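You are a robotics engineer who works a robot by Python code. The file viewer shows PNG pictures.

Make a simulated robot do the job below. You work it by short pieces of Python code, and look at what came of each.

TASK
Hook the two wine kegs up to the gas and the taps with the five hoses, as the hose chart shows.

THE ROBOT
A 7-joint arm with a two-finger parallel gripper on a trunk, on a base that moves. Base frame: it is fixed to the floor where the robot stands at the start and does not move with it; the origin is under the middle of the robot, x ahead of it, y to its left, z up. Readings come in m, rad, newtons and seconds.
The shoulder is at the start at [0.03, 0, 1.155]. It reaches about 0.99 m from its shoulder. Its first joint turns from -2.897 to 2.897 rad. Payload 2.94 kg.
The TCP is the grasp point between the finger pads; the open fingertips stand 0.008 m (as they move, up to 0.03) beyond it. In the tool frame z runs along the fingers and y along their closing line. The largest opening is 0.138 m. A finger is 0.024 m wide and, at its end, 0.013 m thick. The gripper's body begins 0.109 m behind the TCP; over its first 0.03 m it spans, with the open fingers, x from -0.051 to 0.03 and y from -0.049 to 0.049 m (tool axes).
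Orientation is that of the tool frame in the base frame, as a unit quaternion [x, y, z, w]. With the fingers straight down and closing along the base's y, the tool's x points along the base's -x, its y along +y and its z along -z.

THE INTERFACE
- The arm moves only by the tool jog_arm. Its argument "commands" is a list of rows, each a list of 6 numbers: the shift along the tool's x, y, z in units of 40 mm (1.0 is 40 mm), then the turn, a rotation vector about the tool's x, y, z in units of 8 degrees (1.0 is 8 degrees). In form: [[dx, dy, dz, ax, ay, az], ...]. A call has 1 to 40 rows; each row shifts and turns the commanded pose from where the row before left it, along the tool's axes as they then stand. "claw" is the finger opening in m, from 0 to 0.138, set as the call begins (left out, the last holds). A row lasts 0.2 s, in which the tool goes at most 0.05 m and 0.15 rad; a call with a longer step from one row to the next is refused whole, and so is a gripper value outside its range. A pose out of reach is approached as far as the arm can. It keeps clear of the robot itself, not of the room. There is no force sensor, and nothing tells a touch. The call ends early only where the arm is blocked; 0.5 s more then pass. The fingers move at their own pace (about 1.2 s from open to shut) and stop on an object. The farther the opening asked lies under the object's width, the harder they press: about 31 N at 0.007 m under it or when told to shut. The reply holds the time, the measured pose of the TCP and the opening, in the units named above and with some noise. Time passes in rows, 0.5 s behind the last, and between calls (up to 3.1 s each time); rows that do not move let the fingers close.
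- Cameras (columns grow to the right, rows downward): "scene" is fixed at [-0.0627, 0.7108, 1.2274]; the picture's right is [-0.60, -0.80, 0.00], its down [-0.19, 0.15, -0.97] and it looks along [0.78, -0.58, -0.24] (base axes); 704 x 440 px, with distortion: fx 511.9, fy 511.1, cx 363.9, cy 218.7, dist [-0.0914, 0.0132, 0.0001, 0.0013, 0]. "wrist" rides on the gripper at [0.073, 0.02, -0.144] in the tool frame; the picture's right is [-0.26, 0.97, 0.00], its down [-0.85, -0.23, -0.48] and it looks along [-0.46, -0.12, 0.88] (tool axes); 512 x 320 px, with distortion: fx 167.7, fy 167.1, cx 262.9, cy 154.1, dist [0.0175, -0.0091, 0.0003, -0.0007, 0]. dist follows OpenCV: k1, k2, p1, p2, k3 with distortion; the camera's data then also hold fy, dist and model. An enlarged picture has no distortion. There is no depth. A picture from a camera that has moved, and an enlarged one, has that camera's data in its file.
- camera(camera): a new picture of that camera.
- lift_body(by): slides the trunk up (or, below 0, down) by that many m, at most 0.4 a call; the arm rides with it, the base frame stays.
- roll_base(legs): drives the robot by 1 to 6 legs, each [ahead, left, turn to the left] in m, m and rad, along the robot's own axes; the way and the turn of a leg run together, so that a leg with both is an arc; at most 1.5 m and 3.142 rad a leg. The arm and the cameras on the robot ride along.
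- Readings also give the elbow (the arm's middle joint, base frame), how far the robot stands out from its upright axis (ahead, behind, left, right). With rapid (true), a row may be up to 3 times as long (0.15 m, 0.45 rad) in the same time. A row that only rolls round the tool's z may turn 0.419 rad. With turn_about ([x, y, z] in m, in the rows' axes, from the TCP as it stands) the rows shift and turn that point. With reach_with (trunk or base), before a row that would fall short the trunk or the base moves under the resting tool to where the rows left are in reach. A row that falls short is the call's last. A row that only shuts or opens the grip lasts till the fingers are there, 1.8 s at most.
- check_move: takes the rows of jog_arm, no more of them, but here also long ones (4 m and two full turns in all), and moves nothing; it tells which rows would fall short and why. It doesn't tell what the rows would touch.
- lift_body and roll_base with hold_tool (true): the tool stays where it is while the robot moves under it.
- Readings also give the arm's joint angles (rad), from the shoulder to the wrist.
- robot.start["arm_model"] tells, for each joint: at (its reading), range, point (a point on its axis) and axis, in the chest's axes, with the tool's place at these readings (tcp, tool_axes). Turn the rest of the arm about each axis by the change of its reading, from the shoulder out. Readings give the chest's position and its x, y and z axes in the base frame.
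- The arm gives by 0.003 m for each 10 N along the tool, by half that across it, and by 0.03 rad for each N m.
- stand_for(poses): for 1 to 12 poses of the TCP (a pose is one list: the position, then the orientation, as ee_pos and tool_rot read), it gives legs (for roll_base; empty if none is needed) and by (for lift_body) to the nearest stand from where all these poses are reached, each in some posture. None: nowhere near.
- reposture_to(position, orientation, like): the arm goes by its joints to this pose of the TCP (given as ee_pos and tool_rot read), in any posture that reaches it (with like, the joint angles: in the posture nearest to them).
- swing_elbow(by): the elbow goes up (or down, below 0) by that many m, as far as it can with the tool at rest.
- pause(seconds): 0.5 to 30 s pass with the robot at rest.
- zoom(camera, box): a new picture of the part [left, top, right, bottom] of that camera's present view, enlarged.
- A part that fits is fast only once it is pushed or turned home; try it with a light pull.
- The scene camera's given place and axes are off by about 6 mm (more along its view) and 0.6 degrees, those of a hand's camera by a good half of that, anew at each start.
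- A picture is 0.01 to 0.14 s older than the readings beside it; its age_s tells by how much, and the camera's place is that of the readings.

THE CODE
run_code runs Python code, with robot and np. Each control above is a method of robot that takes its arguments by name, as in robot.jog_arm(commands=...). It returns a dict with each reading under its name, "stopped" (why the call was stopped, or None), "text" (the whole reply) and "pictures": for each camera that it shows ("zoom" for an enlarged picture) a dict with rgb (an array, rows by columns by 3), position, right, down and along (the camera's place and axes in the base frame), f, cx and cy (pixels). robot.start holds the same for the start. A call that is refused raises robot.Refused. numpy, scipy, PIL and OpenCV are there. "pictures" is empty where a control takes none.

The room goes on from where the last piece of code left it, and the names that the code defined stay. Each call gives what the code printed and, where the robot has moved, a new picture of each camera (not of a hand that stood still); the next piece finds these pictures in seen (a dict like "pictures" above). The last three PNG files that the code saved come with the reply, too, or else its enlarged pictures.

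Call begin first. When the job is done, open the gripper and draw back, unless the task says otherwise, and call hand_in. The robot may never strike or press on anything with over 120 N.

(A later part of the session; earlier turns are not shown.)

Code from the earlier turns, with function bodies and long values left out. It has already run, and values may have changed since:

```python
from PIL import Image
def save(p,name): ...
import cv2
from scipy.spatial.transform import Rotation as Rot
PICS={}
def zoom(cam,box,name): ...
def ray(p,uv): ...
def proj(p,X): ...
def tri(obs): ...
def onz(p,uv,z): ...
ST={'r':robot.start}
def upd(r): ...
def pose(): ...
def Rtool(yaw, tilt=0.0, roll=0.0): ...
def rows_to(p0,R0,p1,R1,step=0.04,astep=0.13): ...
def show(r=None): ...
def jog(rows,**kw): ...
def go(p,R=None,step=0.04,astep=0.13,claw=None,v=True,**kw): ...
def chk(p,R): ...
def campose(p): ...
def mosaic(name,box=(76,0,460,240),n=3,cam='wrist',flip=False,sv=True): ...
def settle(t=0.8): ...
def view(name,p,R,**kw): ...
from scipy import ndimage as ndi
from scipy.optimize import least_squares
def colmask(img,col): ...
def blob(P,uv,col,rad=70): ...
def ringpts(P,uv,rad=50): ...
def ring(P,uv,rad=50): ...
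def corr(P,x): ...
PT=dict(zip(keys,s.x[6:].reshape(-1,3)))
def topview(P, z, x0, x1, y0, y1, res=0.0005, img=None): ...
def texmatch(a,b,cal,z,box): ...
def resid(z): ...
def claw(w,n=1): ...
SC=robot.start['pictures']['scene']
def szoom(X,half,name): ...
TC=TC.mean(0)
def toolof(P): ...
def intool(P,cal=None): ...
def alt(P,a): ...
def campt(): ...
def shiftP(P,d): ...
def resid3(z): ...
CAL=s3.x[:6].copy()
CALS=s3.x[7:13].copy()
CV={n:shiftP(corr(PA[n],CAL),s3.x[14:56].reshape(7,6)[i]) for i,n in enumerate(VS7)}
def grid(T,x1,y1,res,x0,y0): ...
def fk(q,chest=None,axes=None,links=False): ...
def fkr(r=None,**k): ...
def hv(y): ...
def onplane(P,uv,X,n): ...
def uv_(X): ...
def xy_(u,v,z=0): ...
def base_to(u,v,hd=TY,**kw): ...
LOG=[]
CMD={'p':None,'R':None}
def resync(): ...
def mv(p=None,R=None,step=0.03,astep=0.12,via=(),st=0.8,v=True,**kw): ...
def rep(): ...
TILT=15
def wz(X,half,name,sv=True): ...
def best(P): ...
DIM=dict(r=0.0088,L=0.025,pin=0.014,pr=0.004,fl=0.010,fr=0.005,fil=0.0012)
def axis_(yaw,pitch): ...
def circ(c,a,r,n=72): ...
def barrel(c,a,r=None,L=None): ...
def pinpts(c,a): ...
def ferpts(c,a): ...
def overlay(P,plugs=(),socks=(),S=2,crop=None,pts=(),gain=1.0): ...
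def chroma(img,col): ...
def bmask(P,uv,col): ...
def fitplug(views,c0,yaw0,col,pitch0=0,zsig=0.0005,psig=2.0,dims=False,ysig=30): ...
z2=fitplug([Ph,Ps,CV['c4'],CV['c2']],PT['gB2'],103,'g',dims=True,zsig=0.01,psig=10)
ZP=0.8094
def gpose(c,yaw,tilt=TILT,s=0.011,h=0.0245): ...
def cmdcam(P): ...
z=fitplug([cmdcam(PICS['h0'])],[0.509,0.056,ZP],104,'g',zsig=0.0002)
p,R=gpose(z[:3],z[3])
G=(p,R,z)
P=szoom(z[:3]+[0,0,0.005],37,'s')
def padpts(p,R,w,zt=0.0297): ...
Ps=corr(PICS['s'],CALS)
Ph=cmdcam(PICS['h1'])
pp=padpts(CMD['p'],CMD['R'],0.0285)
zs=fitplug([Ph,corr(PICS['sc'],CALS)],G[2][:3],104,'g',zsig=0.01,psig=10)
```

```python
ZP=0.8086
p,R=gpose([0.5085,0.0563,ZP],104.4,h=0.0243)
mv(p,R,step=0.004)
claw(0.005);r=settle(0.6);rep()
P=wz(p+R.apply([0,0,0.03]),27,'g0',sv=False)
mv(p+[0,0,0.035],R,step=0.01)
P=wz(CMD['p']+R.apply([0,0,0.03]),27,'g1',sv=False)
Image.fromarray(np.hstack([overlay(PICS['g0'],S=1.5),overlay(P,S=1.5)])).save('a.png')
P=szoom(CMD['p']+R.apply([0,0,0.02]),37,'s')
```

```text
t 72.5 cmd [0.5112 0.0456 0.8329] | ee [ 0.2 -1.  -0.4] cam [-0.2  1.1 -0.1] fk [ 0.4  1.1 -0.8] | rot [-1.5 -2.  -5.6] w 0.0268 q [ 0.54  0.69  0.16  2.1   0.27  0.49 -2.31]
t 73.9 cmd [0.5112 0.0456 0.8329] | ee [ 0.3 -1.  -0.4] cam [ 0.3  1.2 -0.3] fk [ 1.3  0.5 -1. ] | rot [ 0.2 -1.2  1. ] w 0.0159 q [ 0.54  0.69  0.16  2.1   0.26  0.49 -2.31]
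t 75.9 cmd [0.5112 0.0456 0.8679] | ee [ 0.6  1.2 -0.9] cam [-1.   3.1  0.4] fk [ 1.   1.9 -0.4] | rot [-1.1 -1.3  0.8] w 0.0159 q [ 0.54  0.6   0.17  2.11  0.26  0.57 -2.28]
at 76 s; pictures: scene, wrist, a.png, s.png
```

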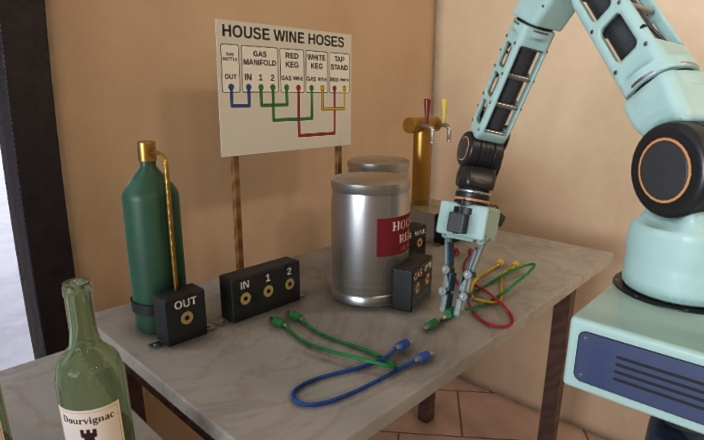

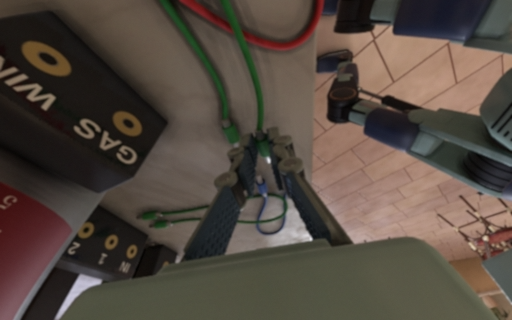

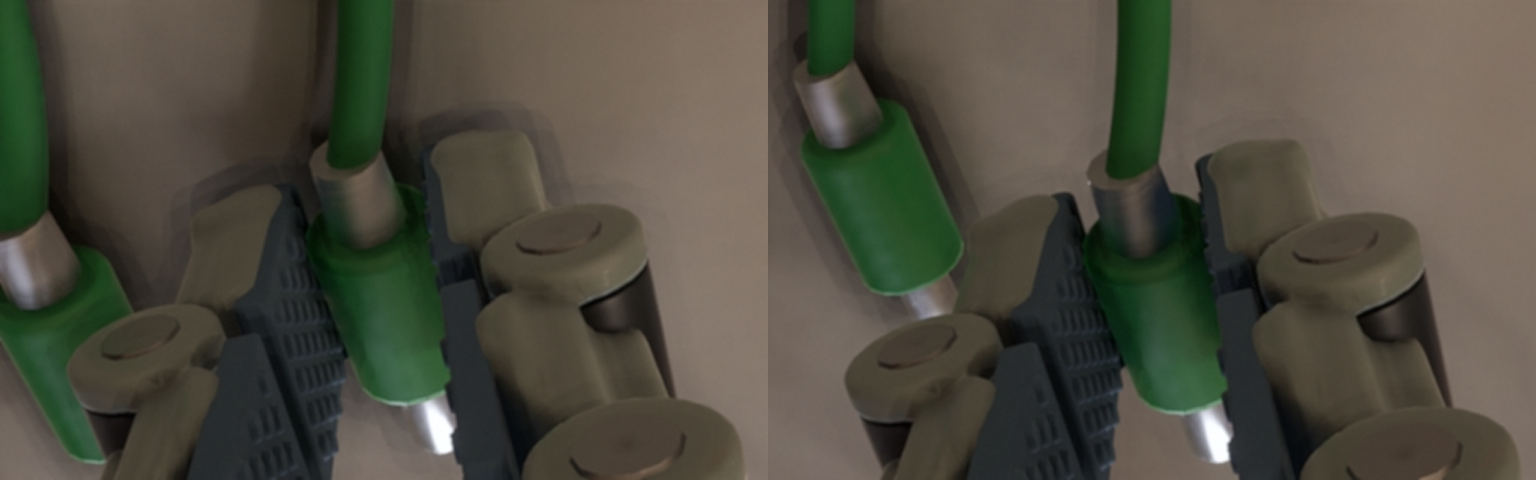

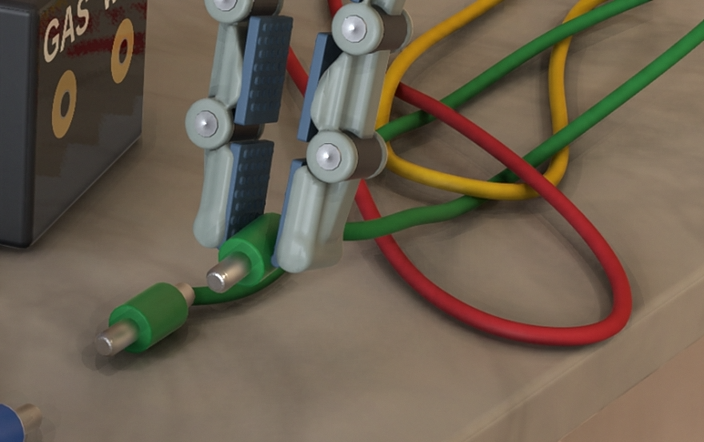

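```python
def edgepts(P,c,a,col,band=7):
    # sub-pixel edge points of the coloured barrel near its predicted outline
    ch=chroma(P['rgb'],col);H=cv2.convexHull(proj(P,barrel(c,a)).astype(np.float32))[:,0]
    seg=np.vstack([H,H[:1]]);d=np.r_[0,np.cumsum(np.linalg.norm(np.diff(seg,axis=0),axis=1))];t=np.arange(0,d[-1],2.0)
    pts=np.stack([np.interp(t,d,seg[:,0]),np.interp(t,d,seg[:,1])],1);tg=np.roll(pts,-2,0)-np.roll(pts,2,0);tg/=np.linalg.norm(tg,axis=1)[:,None]
    n=np.stack([tg[:,1],-tg[:,0]],1);n*=np.sign(((pts-pts.mean(0))*n).sum(1))[:,None]
    s=np.arange(-band,band+.01,0.25);out=[]
    img=cv2.GaussianBlur(P['rgb'].astype(np.float32),(0,0),0.6)
    for p_,n_ in zip(pts,n):
        xy=p_+s[:,None]*n_;pr=ndi.map_coordinates(ch,[xy[:,1],xy[:,0]],order=1,mode='nearest')
        hi,lo=pr[:6].mean(),pr[-6:].mean()
        if hi-lo<0.10: continue
        k=np.nonzero(pr<(hi+lo)/2)[0][0]
        if k==0: continue
        out.append(p_+n_*(s[k-1]+0.25*(pr[k-1]-(hi+lo)/2)/(pr[k-1]-pr[k])))
    return np.array(out)
def sdist(H,E):
    H=cv2.convexHull(H.astype(np.float32),returnPoints=False)[:,0] if False else H
    return H
ANG=np.linspace(0,2*np.pi,180,endpoint=False);UU=np.stack([np.cos(ANG),np.sin(ANG)],1)
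def hulldist(uv,E): return (E@UU.T-(uv@UU.T).max(0)).max(1)
def tplug(z,tilt=TILT):
    # z: s (ahead), h (below TCP), y, pitch, yaw -> centre and axis in the tool frame
    Ri=Rtool(0,tilt).inv();return Ri.apply([z[0],z[2],-z[1]]),Ri.apply(axis_(z[4],z[3]))
def visible_side(E,P,w):
    # drop edge points next to the near finger's pad
    A=proj(P,[[0.012,w/2,-0.045],[-0.012,w/2,-0.045],[0.012,w/2,0.03],[-0.012,w/2,0.03],[0.012,w/2+0.02,0],[-0.012,w/2+0.02,-0.045]])
    return E[hulldist(A,E)>9]
def inhand(P,col,z0=(0.011,0.0243,0,0,0),sig=(0.005,0.003,0.001,4,2),tilt=TILT,draw=None):
    Q=intool(P);z=np.array(z0,float)
    for band in (12,7,5):
        E=visible_side(edgepts(Q,*tplug(z,tilt),col,band),Q,0.016)
        s=least_squares(lambda z_:np.r_[hulldist(proj(Q,barrel(*tplug(z_,tilt))),E)*0.5,(z_-z0)/np.array(sig)],z,loss='cauchy',f_scale=0.6,x_scale=[.001,.001,.001,1,1]);z=s.x
    sd=np.sqrt(np.diag(np.linalg.inv(s.jac.T@s.jac)))
    print('in hand s,h,y mm',(z[:3]*1000).round(2),'pitch,yaw',z[3:].round(2),'sd',(sd*[1000,1000,1000,1,1]).round(2),'n',len(E),'med',np.median(abs(s.fun[:-5]))*2)
    if draw:
        im=overlay(Q,[tplug(z,tilt)],S=3,gain=1.3)
        for e in E: cv2.circle(im,tuple(int(round(x)) for x in (e+0.5)*3-0.5),1,(255,255,0),-1)
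        Image.fromarray(im[100:900,400:1200]).save(draw)
    return z
zi=inhand(PICS['g1'],'g',draw='a.png');zi0=inhand(PICS['g0'],'g')
Ps=corr(PICS['s'],CALS);c,a=tplug(zi);pf,Rf=fkr()
Image.fromarray(overlay(Ps,[(CMD['p']+CMD['R'].apply(c),CMD['R'].apply(a))],S=4,pts=padpts(CMD['p'],CMD['R'],0.0175))[400:1250,600:1600]).save('b.png')
mv(p+[0,0,0.0005],R,step=0.01);claw(0.027);settle(0.5);mv(p+[0,0,0.035],R,step=0.012)
```

```text
in hand s,h,y mm [12.13 24.97  0.09] pitch,yaw [-0.83  1.19] sd [1.36 1.68 0.33 2.88 0.8 ] n 90 med 0.42170784480967427
in hand s,h,y mm [12.32 25.41  0.19] pitch,yaw [3.24 1.34] sd [1.31 1.64 0.28 4.64 1.11] n 84 med 0.2663537334259729
t 77.8 cmd [0.5112 0.0456 0.8334] | ee [1.3 2.3 0.6] cam [1.2 3.2 0.8] fk [0.9 1.8 0.2] | rot [-0.6 -3.2  0.9] w 0.0159 q [ 0.55  0.69  0.17  2.1   0.25  0.49 -2.3 ]
t 80.6 cmd [0.5112 0.0456 0.8679] | ee [ 0.8  0.7 -0.4] cam [-0.3  2.9  0.8] fk [1.  1.5 0. ] | rot [ 0.8 -0.9  3. ] w 0.0267 q [ 0.55  0.6   0.18  2.12  0.24  0.57 -2.27]
at 81 s; pictures: scene, wrist, a.png, b.png
```

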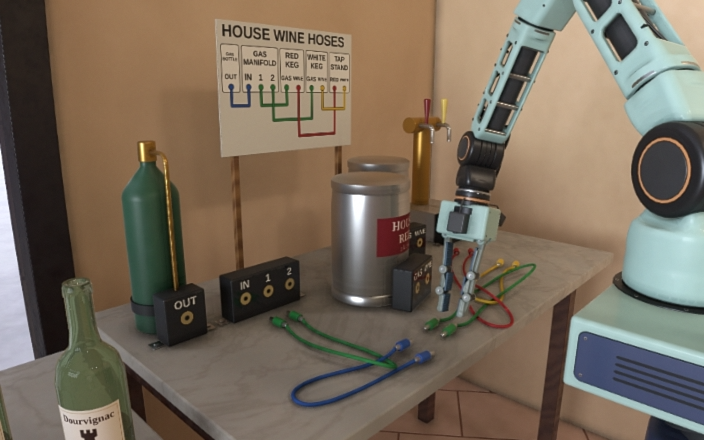

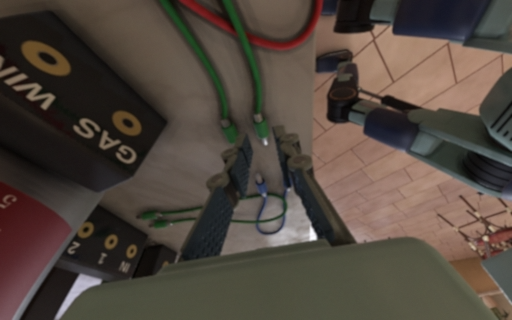

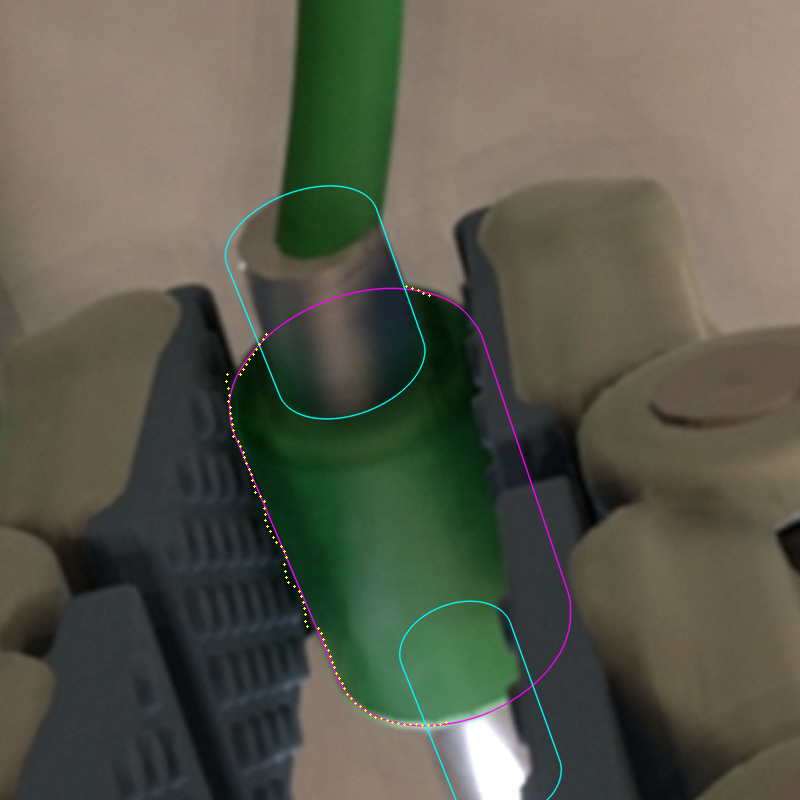

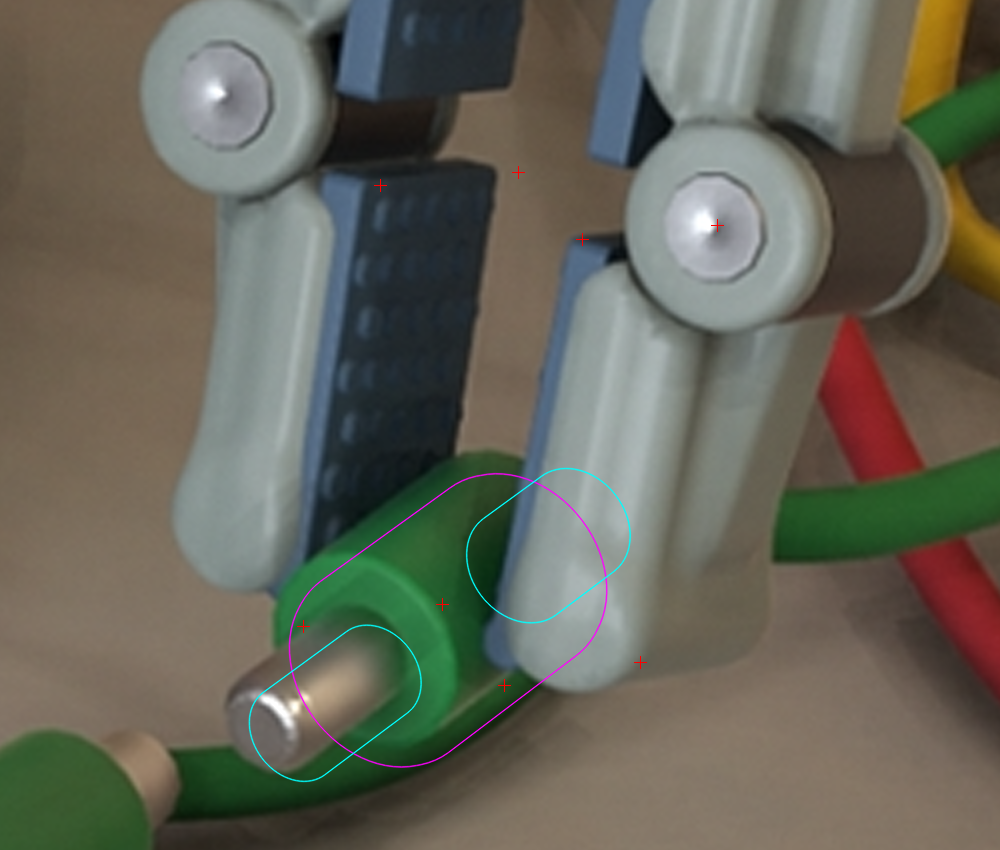

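```python
def fingermask_ok(E,P,w):
    Q=intool(P);ok=np.ones(len(E),bool)
    for sg in (-1,1):
        A=proj(Q,[[x,sg*(w/2+d),zz] for x in (-0.013,0.013) for d in (0,0.015) for zz in (-0.045,0.031)])
        ok&=hulldist(A,E)>5
    return E[ok]
def locate(c0,yaw0,col,name='h',draw='a.png',zsig=0.0015,psig=3,pitch0=0,coarse=True):
    P=wz(c0,27,name,sv=False);Q=cmdcam(P);c0=np.array(c0,float);zp=c0[2]
    z=fitplug([Q],c0,yaw0,col,pitch0=pitch0) if coarse else np.r_[c0,yaw0,pitch0]
    for band in (9,6):
        E=fingermask_ok(edgepts(Q,z[:3],axis_(z[3],z[4]),col,band),P,ST['r']['gripper_width'])
        s=least_squares(lambda z_:np.r_[hulldist(proj(Q,barrel(z_[:3],axis_(z_[3],z_[4]))),E)*0.5,(z_[2]-zp)/zsig,(z_[4]-pitch0)/psig],z,loss='cauchy',f_scale=0.6,x_scale=[.001,.001,.001,1,1]);z=s.x
    print('plug',z,'uv',uv_(z[:3]),'n',len(E),'med %.2f'%(np.median(abs(s.fun))*2))
    if draw: Image.fromarray(overlay(Q,[(z[:3],axis_(z[3],z[4]))],S=1.5,gain=1.2)).save(draw)
    return z
c=PT['gB1']+[0,-0.001,0];c[2]=ZP
p,R=gpose(c,104);mv(p+[0,0,0.035],R)
z=locate(c,104,'g')
p,R=gpose(z[:3],z[3]);mv(p+[0,0,0.03],R,st=0);mv(p+[0,0,0.007],R,step=0.008)
z=locate(z[:3],z[3],'g',draw='b.png',coarse=False)
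```

```text
t 82.3 cmd [0.5493 0.0537 0.8681] | ee [ 1.9  2.7 -1.3] cam [ 1.8  3.3 -0.5] fk [ 2.3  2.9 -0.3] | rot [ 0.2 -3.1  1.1] w 0.0267 q [ 0.48  0.65  0.15  1.99  0.25  0.63 -2.22]
fit [  0.5463   0.0627   0.8086 104.272    0.1364] rms 0.88
plug [  0.5461   0.0649   0.8052 105.7527   1.3631] uv [ 0.5493 -0.0261  0.8052] n 156 med 0.92
t 84.6 cmd [0.5491 0.0543 0.8367] | ee [ 1.8 -0.2 -0.8] cam [ 0.6  0.8 -0.5] fk [ 1.1 -0.3 -0.4] | rot [-0.  -2.5 -3.2] w 0.0267 q [ 0.49  0.73  0.16  1.98  0.24  0.57 -2.26]
plug [  0.5462   0.0701   0.8017 105.7172  12.0079] uv [ 0.5503 -0.021   0.8017] n 171 med 0.54
at 85 s; pictures: scene, wrist, a.png, b.png
```

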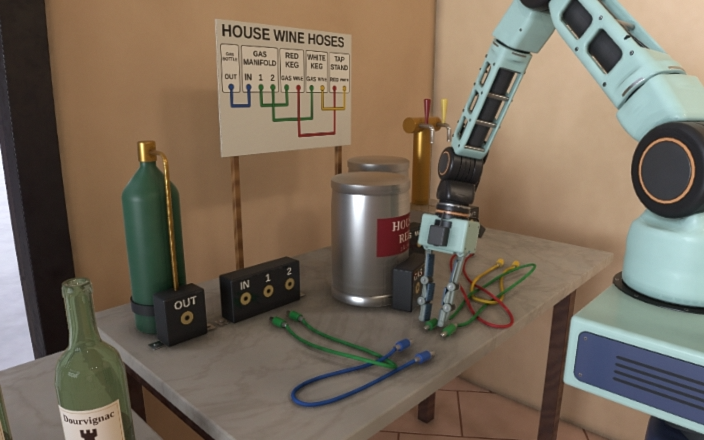

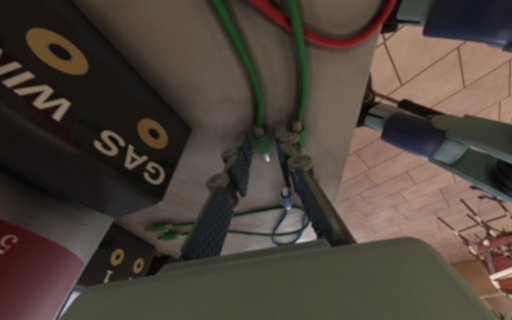

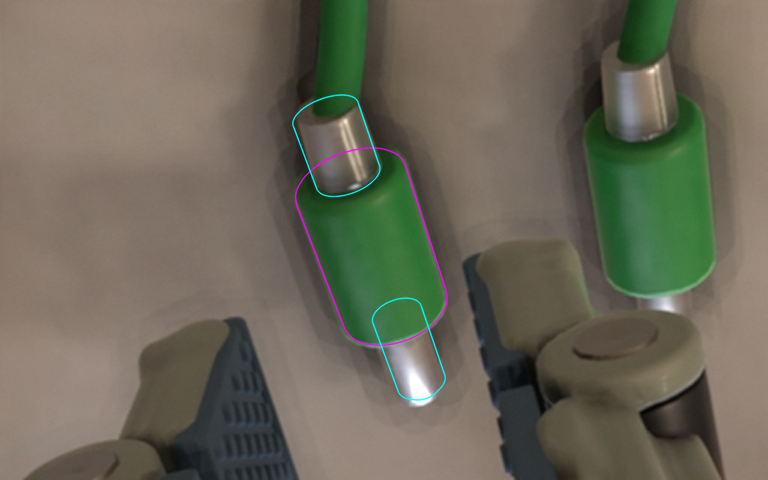

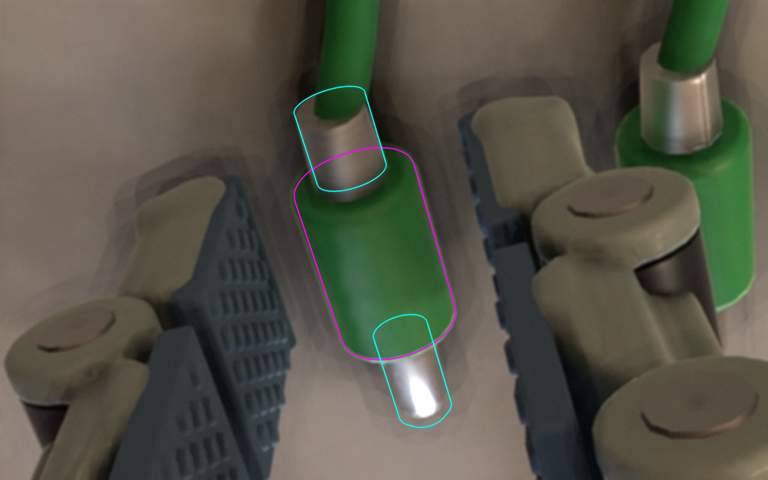

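```python
D1=np.array([l['pe']-l['pf'] for l in LOG])*1000;D2=np.array([l['pc']-l['pf'] for l in LOG])*1000
print(D1.mean(0),D1.std(0),D2.mean(0),D2.std(0))
print(np.array([(l['Rc']*l['Rf'].inv()).as_rotvec() for l in LOG]).std(0)*1000,np.array([(l['Rc']*l['Rf'].inv()).as_rotvec() for l in LOG]).mean(0)*1000)
def estpose(P):
    pc,Rc=toolof(P);pf,Rf=P['fk'];pe,Re=P['tool']
    return 0.5*pf+0.25*(pc+pe),Rot.from_quat([Rc.as_quat(),Re.as_quat(),Rf.as_quat()]).mean()
def cmdcam(P):
    p,R=estpose(P);Q=dict(P);Rc=(R*Rot.from_rotvec(TC[3:])).as_matrix()
    Q.update(position=p+R.apply(TC[:3]),right=Rc[:,0],down=Rc[:,1],along=Rc[:,2]);return corr(Q,CAL)
def now():
    pc,Rc=campt();pf,Rf=fkr();pe,Re=pose()
    return 0.5*pf+0.25*(pc+pe),Rot.from_quat([Rc.as_quat(),Re.as_quat(),Rf.as_quat()]).mean()
def rebase():
    CMD['p'],CMD['R']=now()
def rob(r,k=0.6): return np.sign(r)*k*np.sqrt(np.log1p((r/k)**2))
def locate(c0,yaw0,col,name='h',draw='a.png',pitch0=0,coarse=True,zp=None,P=None):
    P=P or wz(c0,27,name,sv=False);Q=cmdcam(P);c0=np.array(c0,float);c0[2]=zp or ZP
    z=fitplug([Q],c0,yaw0,col,pitch0=pitch0,zsig=0.0001,psig=0.3)[[0,1,3]] if coarse else np.r_[c0[:2],yaw0]
    z=np.r_[z,0]
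    for band in (9,6):
        E=fingermask_ok(edgepts(Q,np.r_[z[:2],c0[2]],axis_(z[2],pitch0),col,band),P,ST['r']['gripper_width'])
        s=least_squares(lambda z_:rob((hulldist(proj(Q,barrel(np.r_[z_[:2],c0[2]],axis_(z_[2],pitch0))),E)-z_[3])*0.5),z,x_scale=[.001,.001,1,1]);z=s.x
    out=np.r_[z[:2],c0[2],z[2],pitch0]
    print('plug',out,'uv',uv_(out[:3]),'bias %.2f'%z[3],'n',len(E),'med %.2f'%(np.median(abs(s.fun))*2))
    if draw: Image.fromarray(overlay(Q,[(out[:3],axis_(out[3],out[4]))],S=1.5,gain=1.2)).save(draw)
    return out
z=locate([0.5463,0.064,ZP],105,'g',P=PICS['h'])
def grasp(z,h=0.0243,tilt=TILT,lift=0.035,s=0.011):
    rebase();p,R=gpose(z[:3],z[3],tilt+z[4],h=h,s=s);mv(p,R,step=0.004,st=0.6)
    claw(0.005);settle(0.5);print('width',ST['r']['gripper_width'])
    if lift: mv(p+[0,0,lift],R,step=0.01)
grasp(z)
def held(col,name='g',draw='b.png',**k):
    P=wz(CMD['p']+CMD['R'].apply([-0.008,0,0.03]),27,name,sv=False);return inhand(P,col,draw=draw,**k)
zi=held('g')
```

```text
[-0.2229 -1.0844 -0.1315] [0.5026 0.8495 0.4996] [-0.8571  0.7254  0.3159] [0.754  0.6136 0.477 ]
[1.1387 1.1527 1.3618] [ 1.06    0.6377 -1.002 ]
fit [  0.548    0.064    0.8086 104.237    0.0001] rms 1.01
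plug [  0.548    0.0642   0.8086 104.5851   0.    ] uv [ 0.551  -0.0271  0.8086] bias -1.61 n 174 med 0.33
t 85.8 cmd [0.5507 0.0535 0.8329] | ee [ 0.1 -0.1  0.8] cam [-0.4  1.2  2.3] fk [-0.4  0.2  0.4] | rot [-1.5 -1.   2. ] w 0.0267 q [ 0.49  0.74  0.15  1.98  0.24  0.56 -2.25]
width 0.0161
t 89.1 cmd [0.5507 0.0535 0.8679] | ee [-0.7  0.7  0.8] cam [-0.7  2.  -0.2] fk [-1.   1.1  0.2] | rot [3.4 2.3 3.9] w 0.0161 q [ 0.49  0.66  0.16  1.99  0.24  0.64 -2.22]
in hand s,h,y mm [12.37 26.51  0.27] pitch,yaw [ 1.91 -0.04] sd [1.87 2.33 0.45 4.16 1.01] n 88 med 0.39537458482554655
at 89 s; pictures: scene, wrist, a.png, b.png
```

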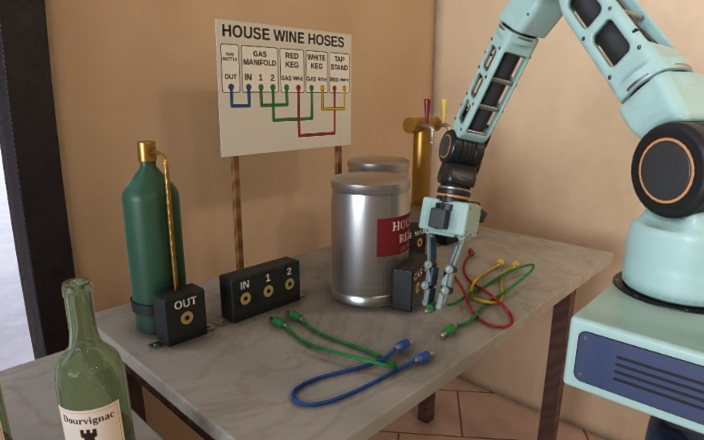

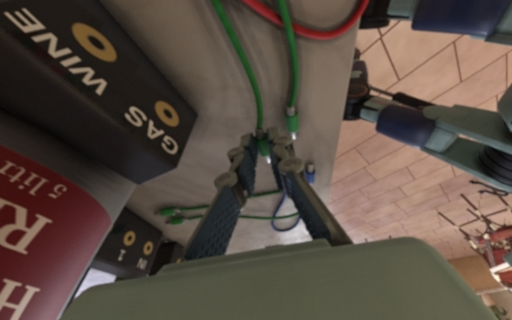

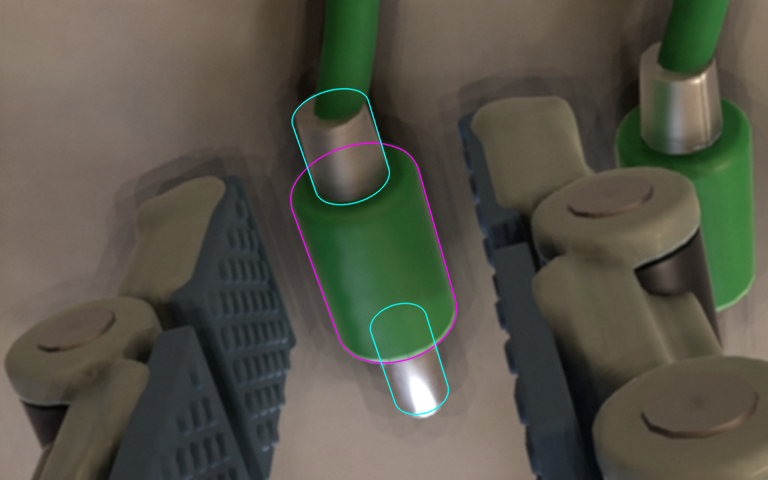

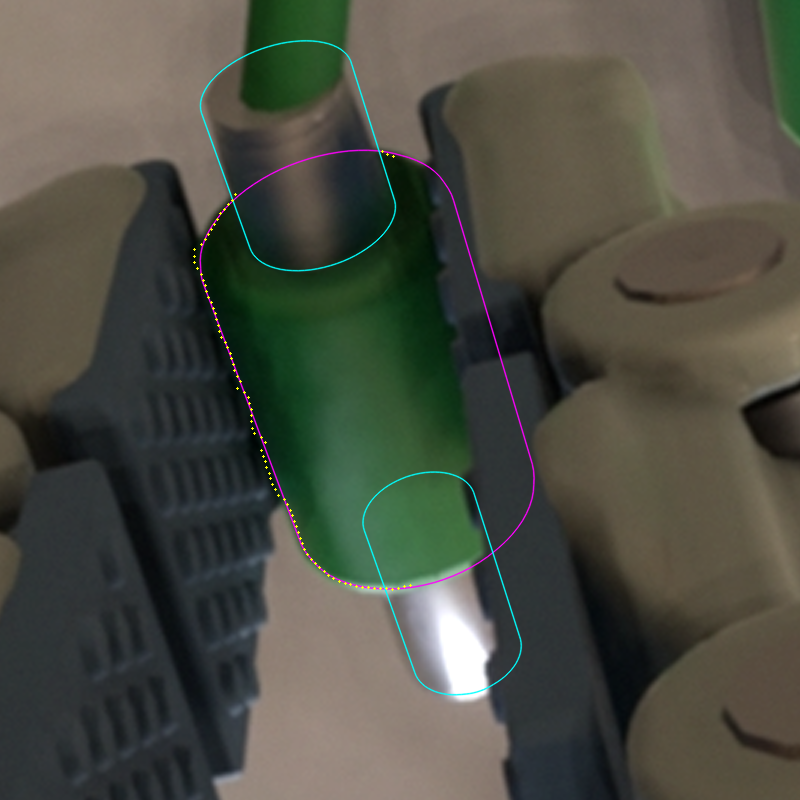

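```python
P=szoom(CMD['p']+CMD['R'].apply([0,0,0.02]),37,'s');pn,Rn=now();c,a=tplug([0.0115,0.025,0,0,0])
Image.fromarray(overlay(corr(P,CALS),[(pn+Rn.apply(c),Rn.apply(a))],S=4,pts=padpts(pn,Rn,0.0175))[400:1250,600:1600]).save('b.png')
mv(xy_(0.70,-0.285,0.90),Rtool(9.5,15),via=[(xy_(0.55,-0.06,0.92),Rtool(90,15)),(xy_(0.56,-0.16,0.95),Rtool(45,15)),(xy_(0.61,-0.26,0.94),Rtool(9.5,15))],step=0.015,astep=0.09)
P=zoom('scene',[380,190,560,345],'s3')
```

```text
t 95.9 cmd [ 0.7374 -0.1656  0.9   ] | ee [0.8 2.8 0.2] cam [-0.   2.1 -0.2] fk [ 0.7  2.1 -1.1] | rot [ 0.  -3.2  4.6] w 0.0156 q [ 0.42  0.9  -0.28  1.38  0.56  0.74 -0.98]
at 96 s; pictures: scene, wrist, s.png, b.png, s3.png
```

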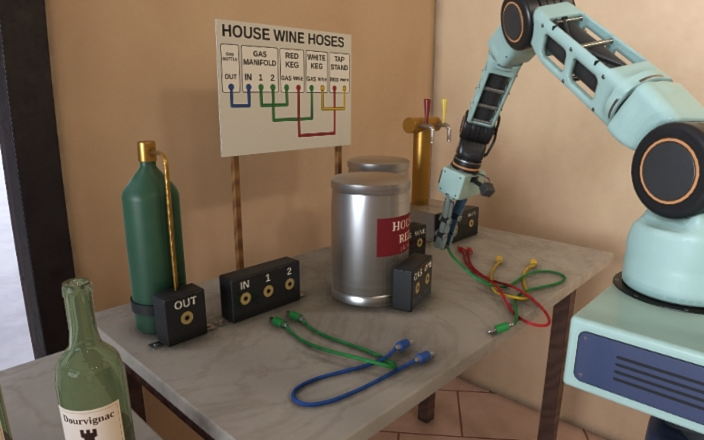

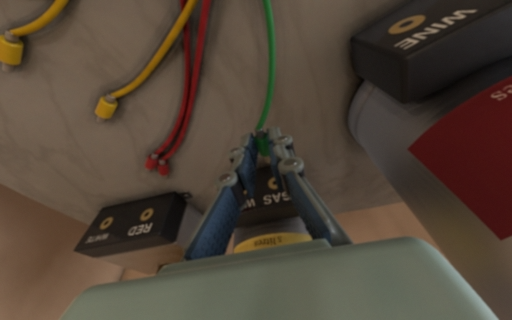

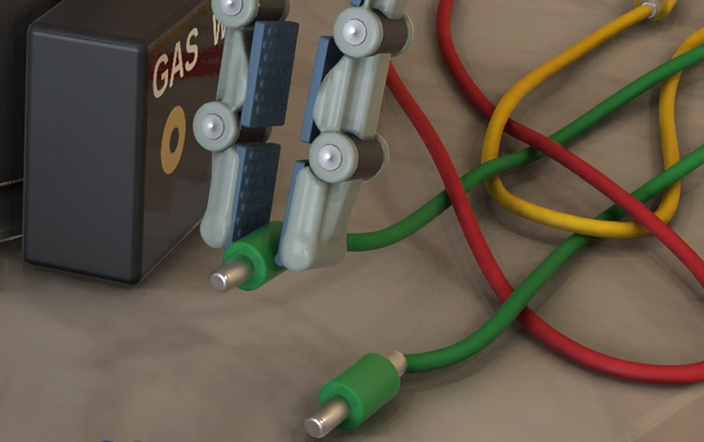

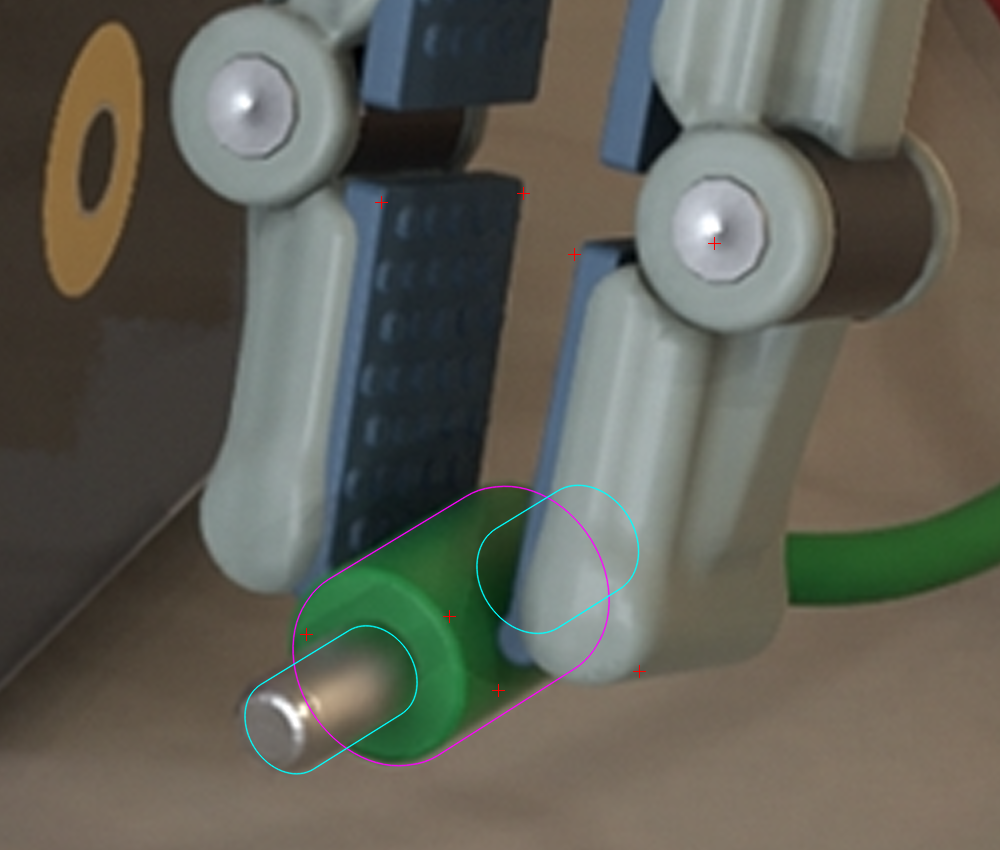

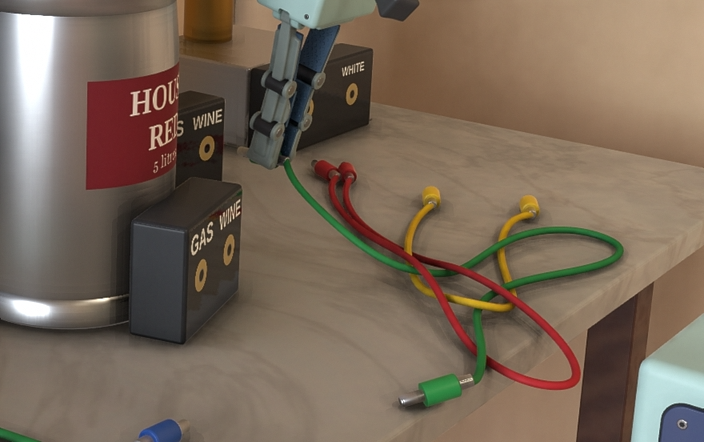

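```python
zi=held('g')
def ringedges(P,c,a,r,band=5,sign=1):
    im=cv2.GaussianBlur(P['rgb'].astype(np.float32),(0,0),0.6);ch=im[...,0]-im[...,2]
    pts=proj(P,circ(c,a,r,120));tg=np.roll(pts,-1,0)-np.roll(pts,1,0);tg/=np.linalg.norm(tg,axis=1)[:,None]
    n=np.stack([tg[:,1],-tg[:,0]],1);n*=np.sign(((pts-pts.mean(0))*n).sum(1))[:,None]*sign
    s=np.arange(-band,band+.01,0.25);out=[];his=[]
    for p_,n_ in zip(pts,n):
        xy=p_+s[:,None]*n_;pr=ndi.map_coordinates(ch,[xy[:,1],xy[:,0]],order=1,mode='nearest')
        hi,lo=pr[:5].mean(),pr[-5:].mean()
        if hi-lo<15: continue
        k=np.nonzero(pr<(hi+lo)/2)[0][0]
        if k==0: continue
        out.append(p_+n_*(s[k-1]+0.25*(pr[k-1]-(hi+lo)/2)/(pr[k-1]-pr[k])));his.append(hi-lo)
    if not out: return np.zeros((0,2))
    return np.array(out)[np.array(his)>0.55*np.percentile(his,80)]
def occl(E,P,zi=None,w=0.016,m=4):
    Q=intool(P);ok=np.ones(len(E),bool)
    if len(E)==0:return E
    for sg in (-1,1):
        A=proj(Q,[[x,sg*(w/2+d),zz] for x in (-0.0125,0.0125) for d in (0,0.015) for zz in (-0.042,0.030)]);ok&=hulldist(A,E)>m
        A=proj(Q,[[x,sg*(yy+d),zz] for x in (-0.0125,0.0125) for d in (0,0.015) for yy,zz in ((w/2+0.007,-0.046),(0.026,-0.10))]);ok&=hulldist(A,E)>m
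    if zi is not None:
        c,a=tplug(zi);ok&=(hulldist(proj(Q,barrel(c,a)),E)>m)&(hulldist(proj(Q,pinpts(c,a)),E)>m)
    return E[ok]
RR=dict(o=0.012,i=0.0044)
def fitring(P,c0,yaw,zi=None,draw=None,zfix=None,w=0.016,search=True,fityaw=False):
    Q=cmdcam(P);a=hv(yaw);c=np.array(c0,float)
    if search:
        im=cv2.GaussianBlur(P['rgb'].astype(np.float32),(0,0),1.0);ch=im[...,0]-im[...,2];bestv=-1e9
        pts=[proj(Q,circ(c,a,r,60)) for r in (0.006,0.0105,0.0135,0.003)]
        for du in range(-24,25,2):
            for dv in range(-24,25,2):
                v=0
                for pp,wt in zip(pts,(1,1,-1,-0.5)):
                    e=occl(pp+[du,dv],P,zi,w,1) if False else pp+[du,dv]
                    v+=wt*ndi.map_coordinates(ch,[e[:,1],e[:,0]],order=0,mode='nearest').sum()
                if v>bestv:bestv=v;bd=(du,dv)
        c=onplane(Q,proj(Q,c)[0]+bd,c,a)
    z=np.r_[c,0,yaw]
    for band in (6,4,4):
        Eo=occl(ringedges(Q,z[:3],hv(z[4]),RR['o'],band),P,zi,w);Ei=occl(ringedges(Q,z[:3],hv(z[4]),RR['i'],band,-1),P,zi,w)
        def res(z_):
            a_=hv(z_[4]);r1=hulldist(proj(Q,circ(z_[:3],a_,RR['o'],180)),Eo)-z_[3];r2=hulldist(proj(Q,circ(z_[:3],a_,RR['i'],120)),Ei)+z_[3] if len(Ei) else []
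            return np.r_[rob(np.r_[r1,r2]),z_[3]/0.3,(z_[2]-(zfix or c0[2]))/(0.00005 if zfix else 0.003),(z_[4]-yaw)/(3 if fityaw else 0.02)]
        s=least_squares(res,z,x_scale=[.001]*3+[1,1]);z=s.x
    print('ring',z[:3],'uv',uv_(z[:3]),'bias %.2f yaw %.1f'%(z[3],z[4]),'n',len(Eo),len(Ei),'med %.2f'%np.median(abs(s.fun)))
    if draw:
        pn,Rn=estpose(P);pl=[]
        if zi is not None: c_,a_=tplug(zi);pl=[(pn+Rn.apply(c_),Rn.apply(a_))]
        im=overlay(Q,pl,[(z[:3],hv(z[4]))],S=2,gain=1.5)
        for e in np.vstack([Eo,Ei]): cv2.circle(im,tuple(int(round(x)) for x in (e+0.5)*2-0.5),1,(255,0,0),-1)
        Image.fromarray(im).save(draw)
    return z
rebase();mv(xy_(0.735,-0.277,0.875),Rtool(9.5,15),step=0.01)
P=wz(PT['WG'],27,'k0',sv=False);fitring(P,PT['WG'],9.5,zi,draw='a.png',fityaw=True)
```

```text
in hand s,h,y mm [13.44 28.03  0.17] pitch,yaw [6.   1.54] sd [1.77 2.21 0.42 5.31 1.09] n 88 med 0.3116020471515242
t 98.1 cmd [ 0.7706 -0.1519  0.875 ] | ee [-0.7 -0.3  3.2] cam [-0.9 -1.4  2.6] fk [-0.8 -0.6  1.5] | rot [ 0.3 -0.1 -4.7] w 0.0156 q [ 0.4   1.   -0.29  1.25  0.56  0.76 -0.9 ]
ring [ 0.8512 -0.1495  0.8515] uv [ 0.8148 -0.288   0.8515] bias -1.24 yaw 10.3 n 78 120 med 0.18
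at 98 s; pictures: scene, wrist, b.png, a.png
```

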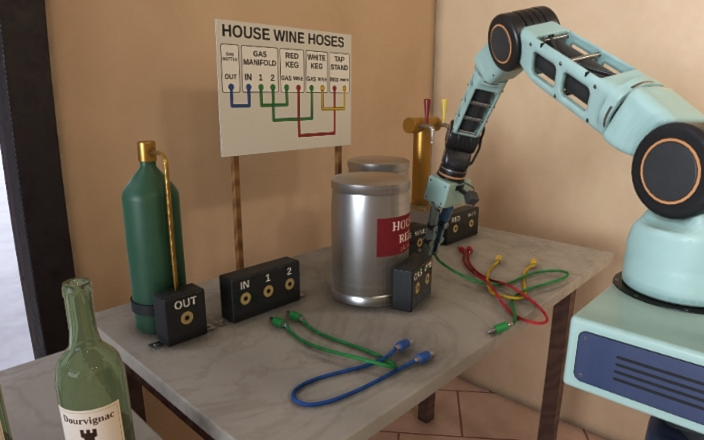

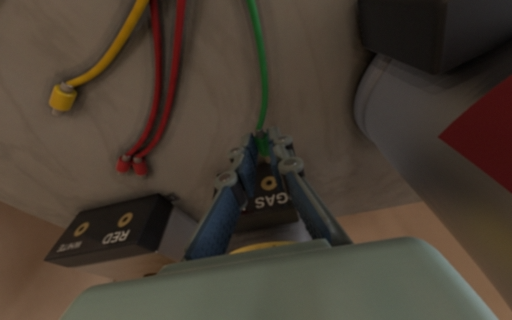

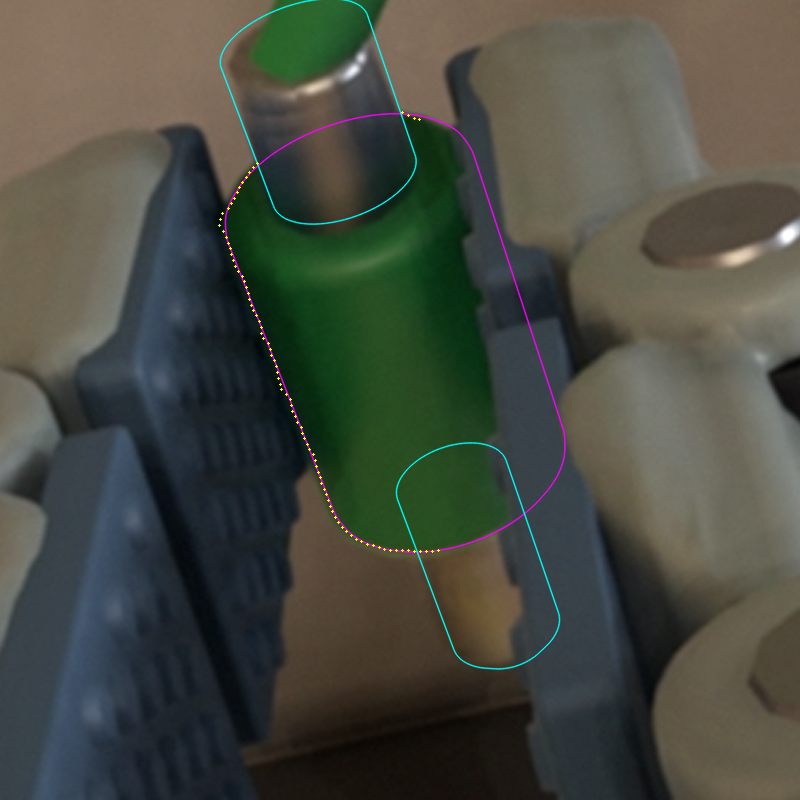

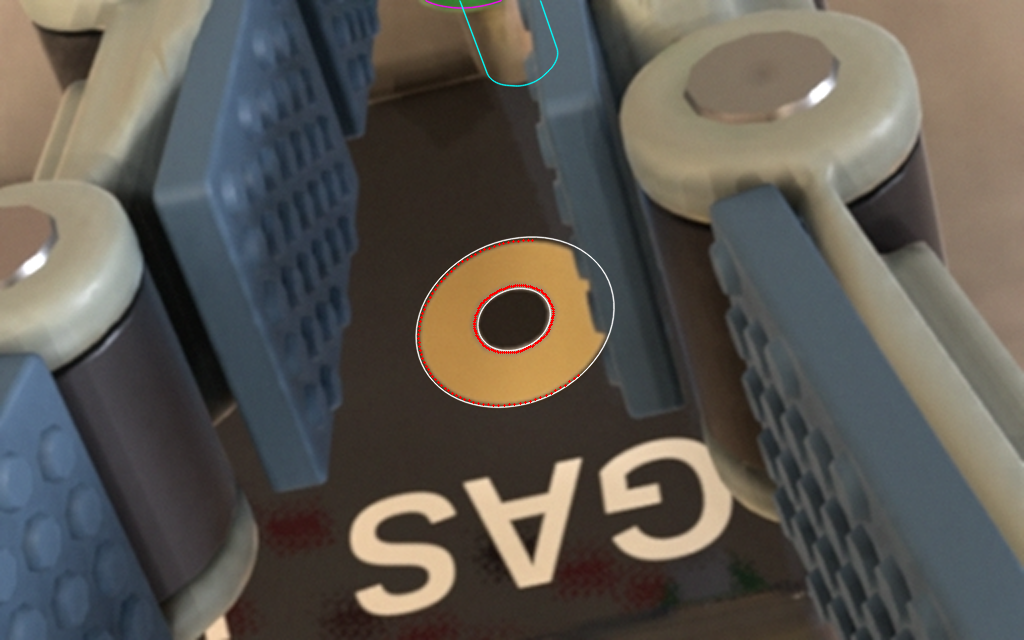

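```python
for ri in (0.0046,0.0048,0.005):
    RR['i']=ri;fitring(PICS['k0'],PT['WG'],9.5,zi)
rebase();mv(xy_(0.70,-0.30,0.885),Rtool(9.5,15),step=0.01)
def sview(zi,name='s',out='a.png',half=37,socks=(),S=5,off=(0,0)):
    pn,Rn=now();c,a=tplug(zi);X=pn+Rn.apply(c)
    uv=proj(corr(SC,CALS),X)[0];u,v=uv
    P=robot.zoom(camera='scene',box=[int(round(x)) for x in (u-half*1.6,v-half,u+half*1.6,v+half)])['pictures']['zoom'];PICS[name]=P;Q=corr(P,CALS)
    Q['cx']+=off[0];Q['cy']+=off[1]
    uv=(proj(Q,X)[0]*S).astype(int)
    i0=overlay(Q,S=S,gain=1.4);i1=overlay(Q,[(X,Rn.apply(a))],socks,S=S,pts=padpts(pn,Rn,0.0175),gain=1.4)
    sl=(slice(max(0,uv[1]-500),uv[1]+250),slice(max(0,uv[0]-380),uv[0]+380))
    Image.fromarray(np.hstack([i0[sl],i1[sl]])).save(out);return Q
sview(zi)
zi=held('g')
```

```text
ring [ 0.8535 -0.1495  0.8498] uv [ 0.8171 -0.2884  0.8498] bias -0.90 yaw 9.5 n 78 120 med 0.24
ring [ 0.8556 -0.1496  0.8482] uv [ 0.8192 -0.2887  0.8482] bias -0.53 yaw 9.5 n 79 120 med 0.25
ring [ 0.8577 -0.1496  0.8466] uv [ 0.8213 -0.2891  0.8466] bias -0.14 yaw 9.5 n 79 120 med 0.26
t 100.2 cmd [ 0.7399 -0.1804  0.885 ] | ee [ 2.1  0.5 -1.9] cam [ 0.7  0.6 -0.1] fk [ 0.7  1.  -1.6] | rot [ 0.   0.1 -4.2] w 0.0156 q [ 0.46  0.95 -0.27  1.33  0.56  0.74 -0.98]
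in hand s,h,y mm [12.18 26.38  0.43] pitch,yaw [1.19 0.99] sd [1.34 1.7  0.34 3.39 0.85] n 88 med 0.2928883962487845
at 100 s; pictures: scene, wrist, a.png, b.png
```

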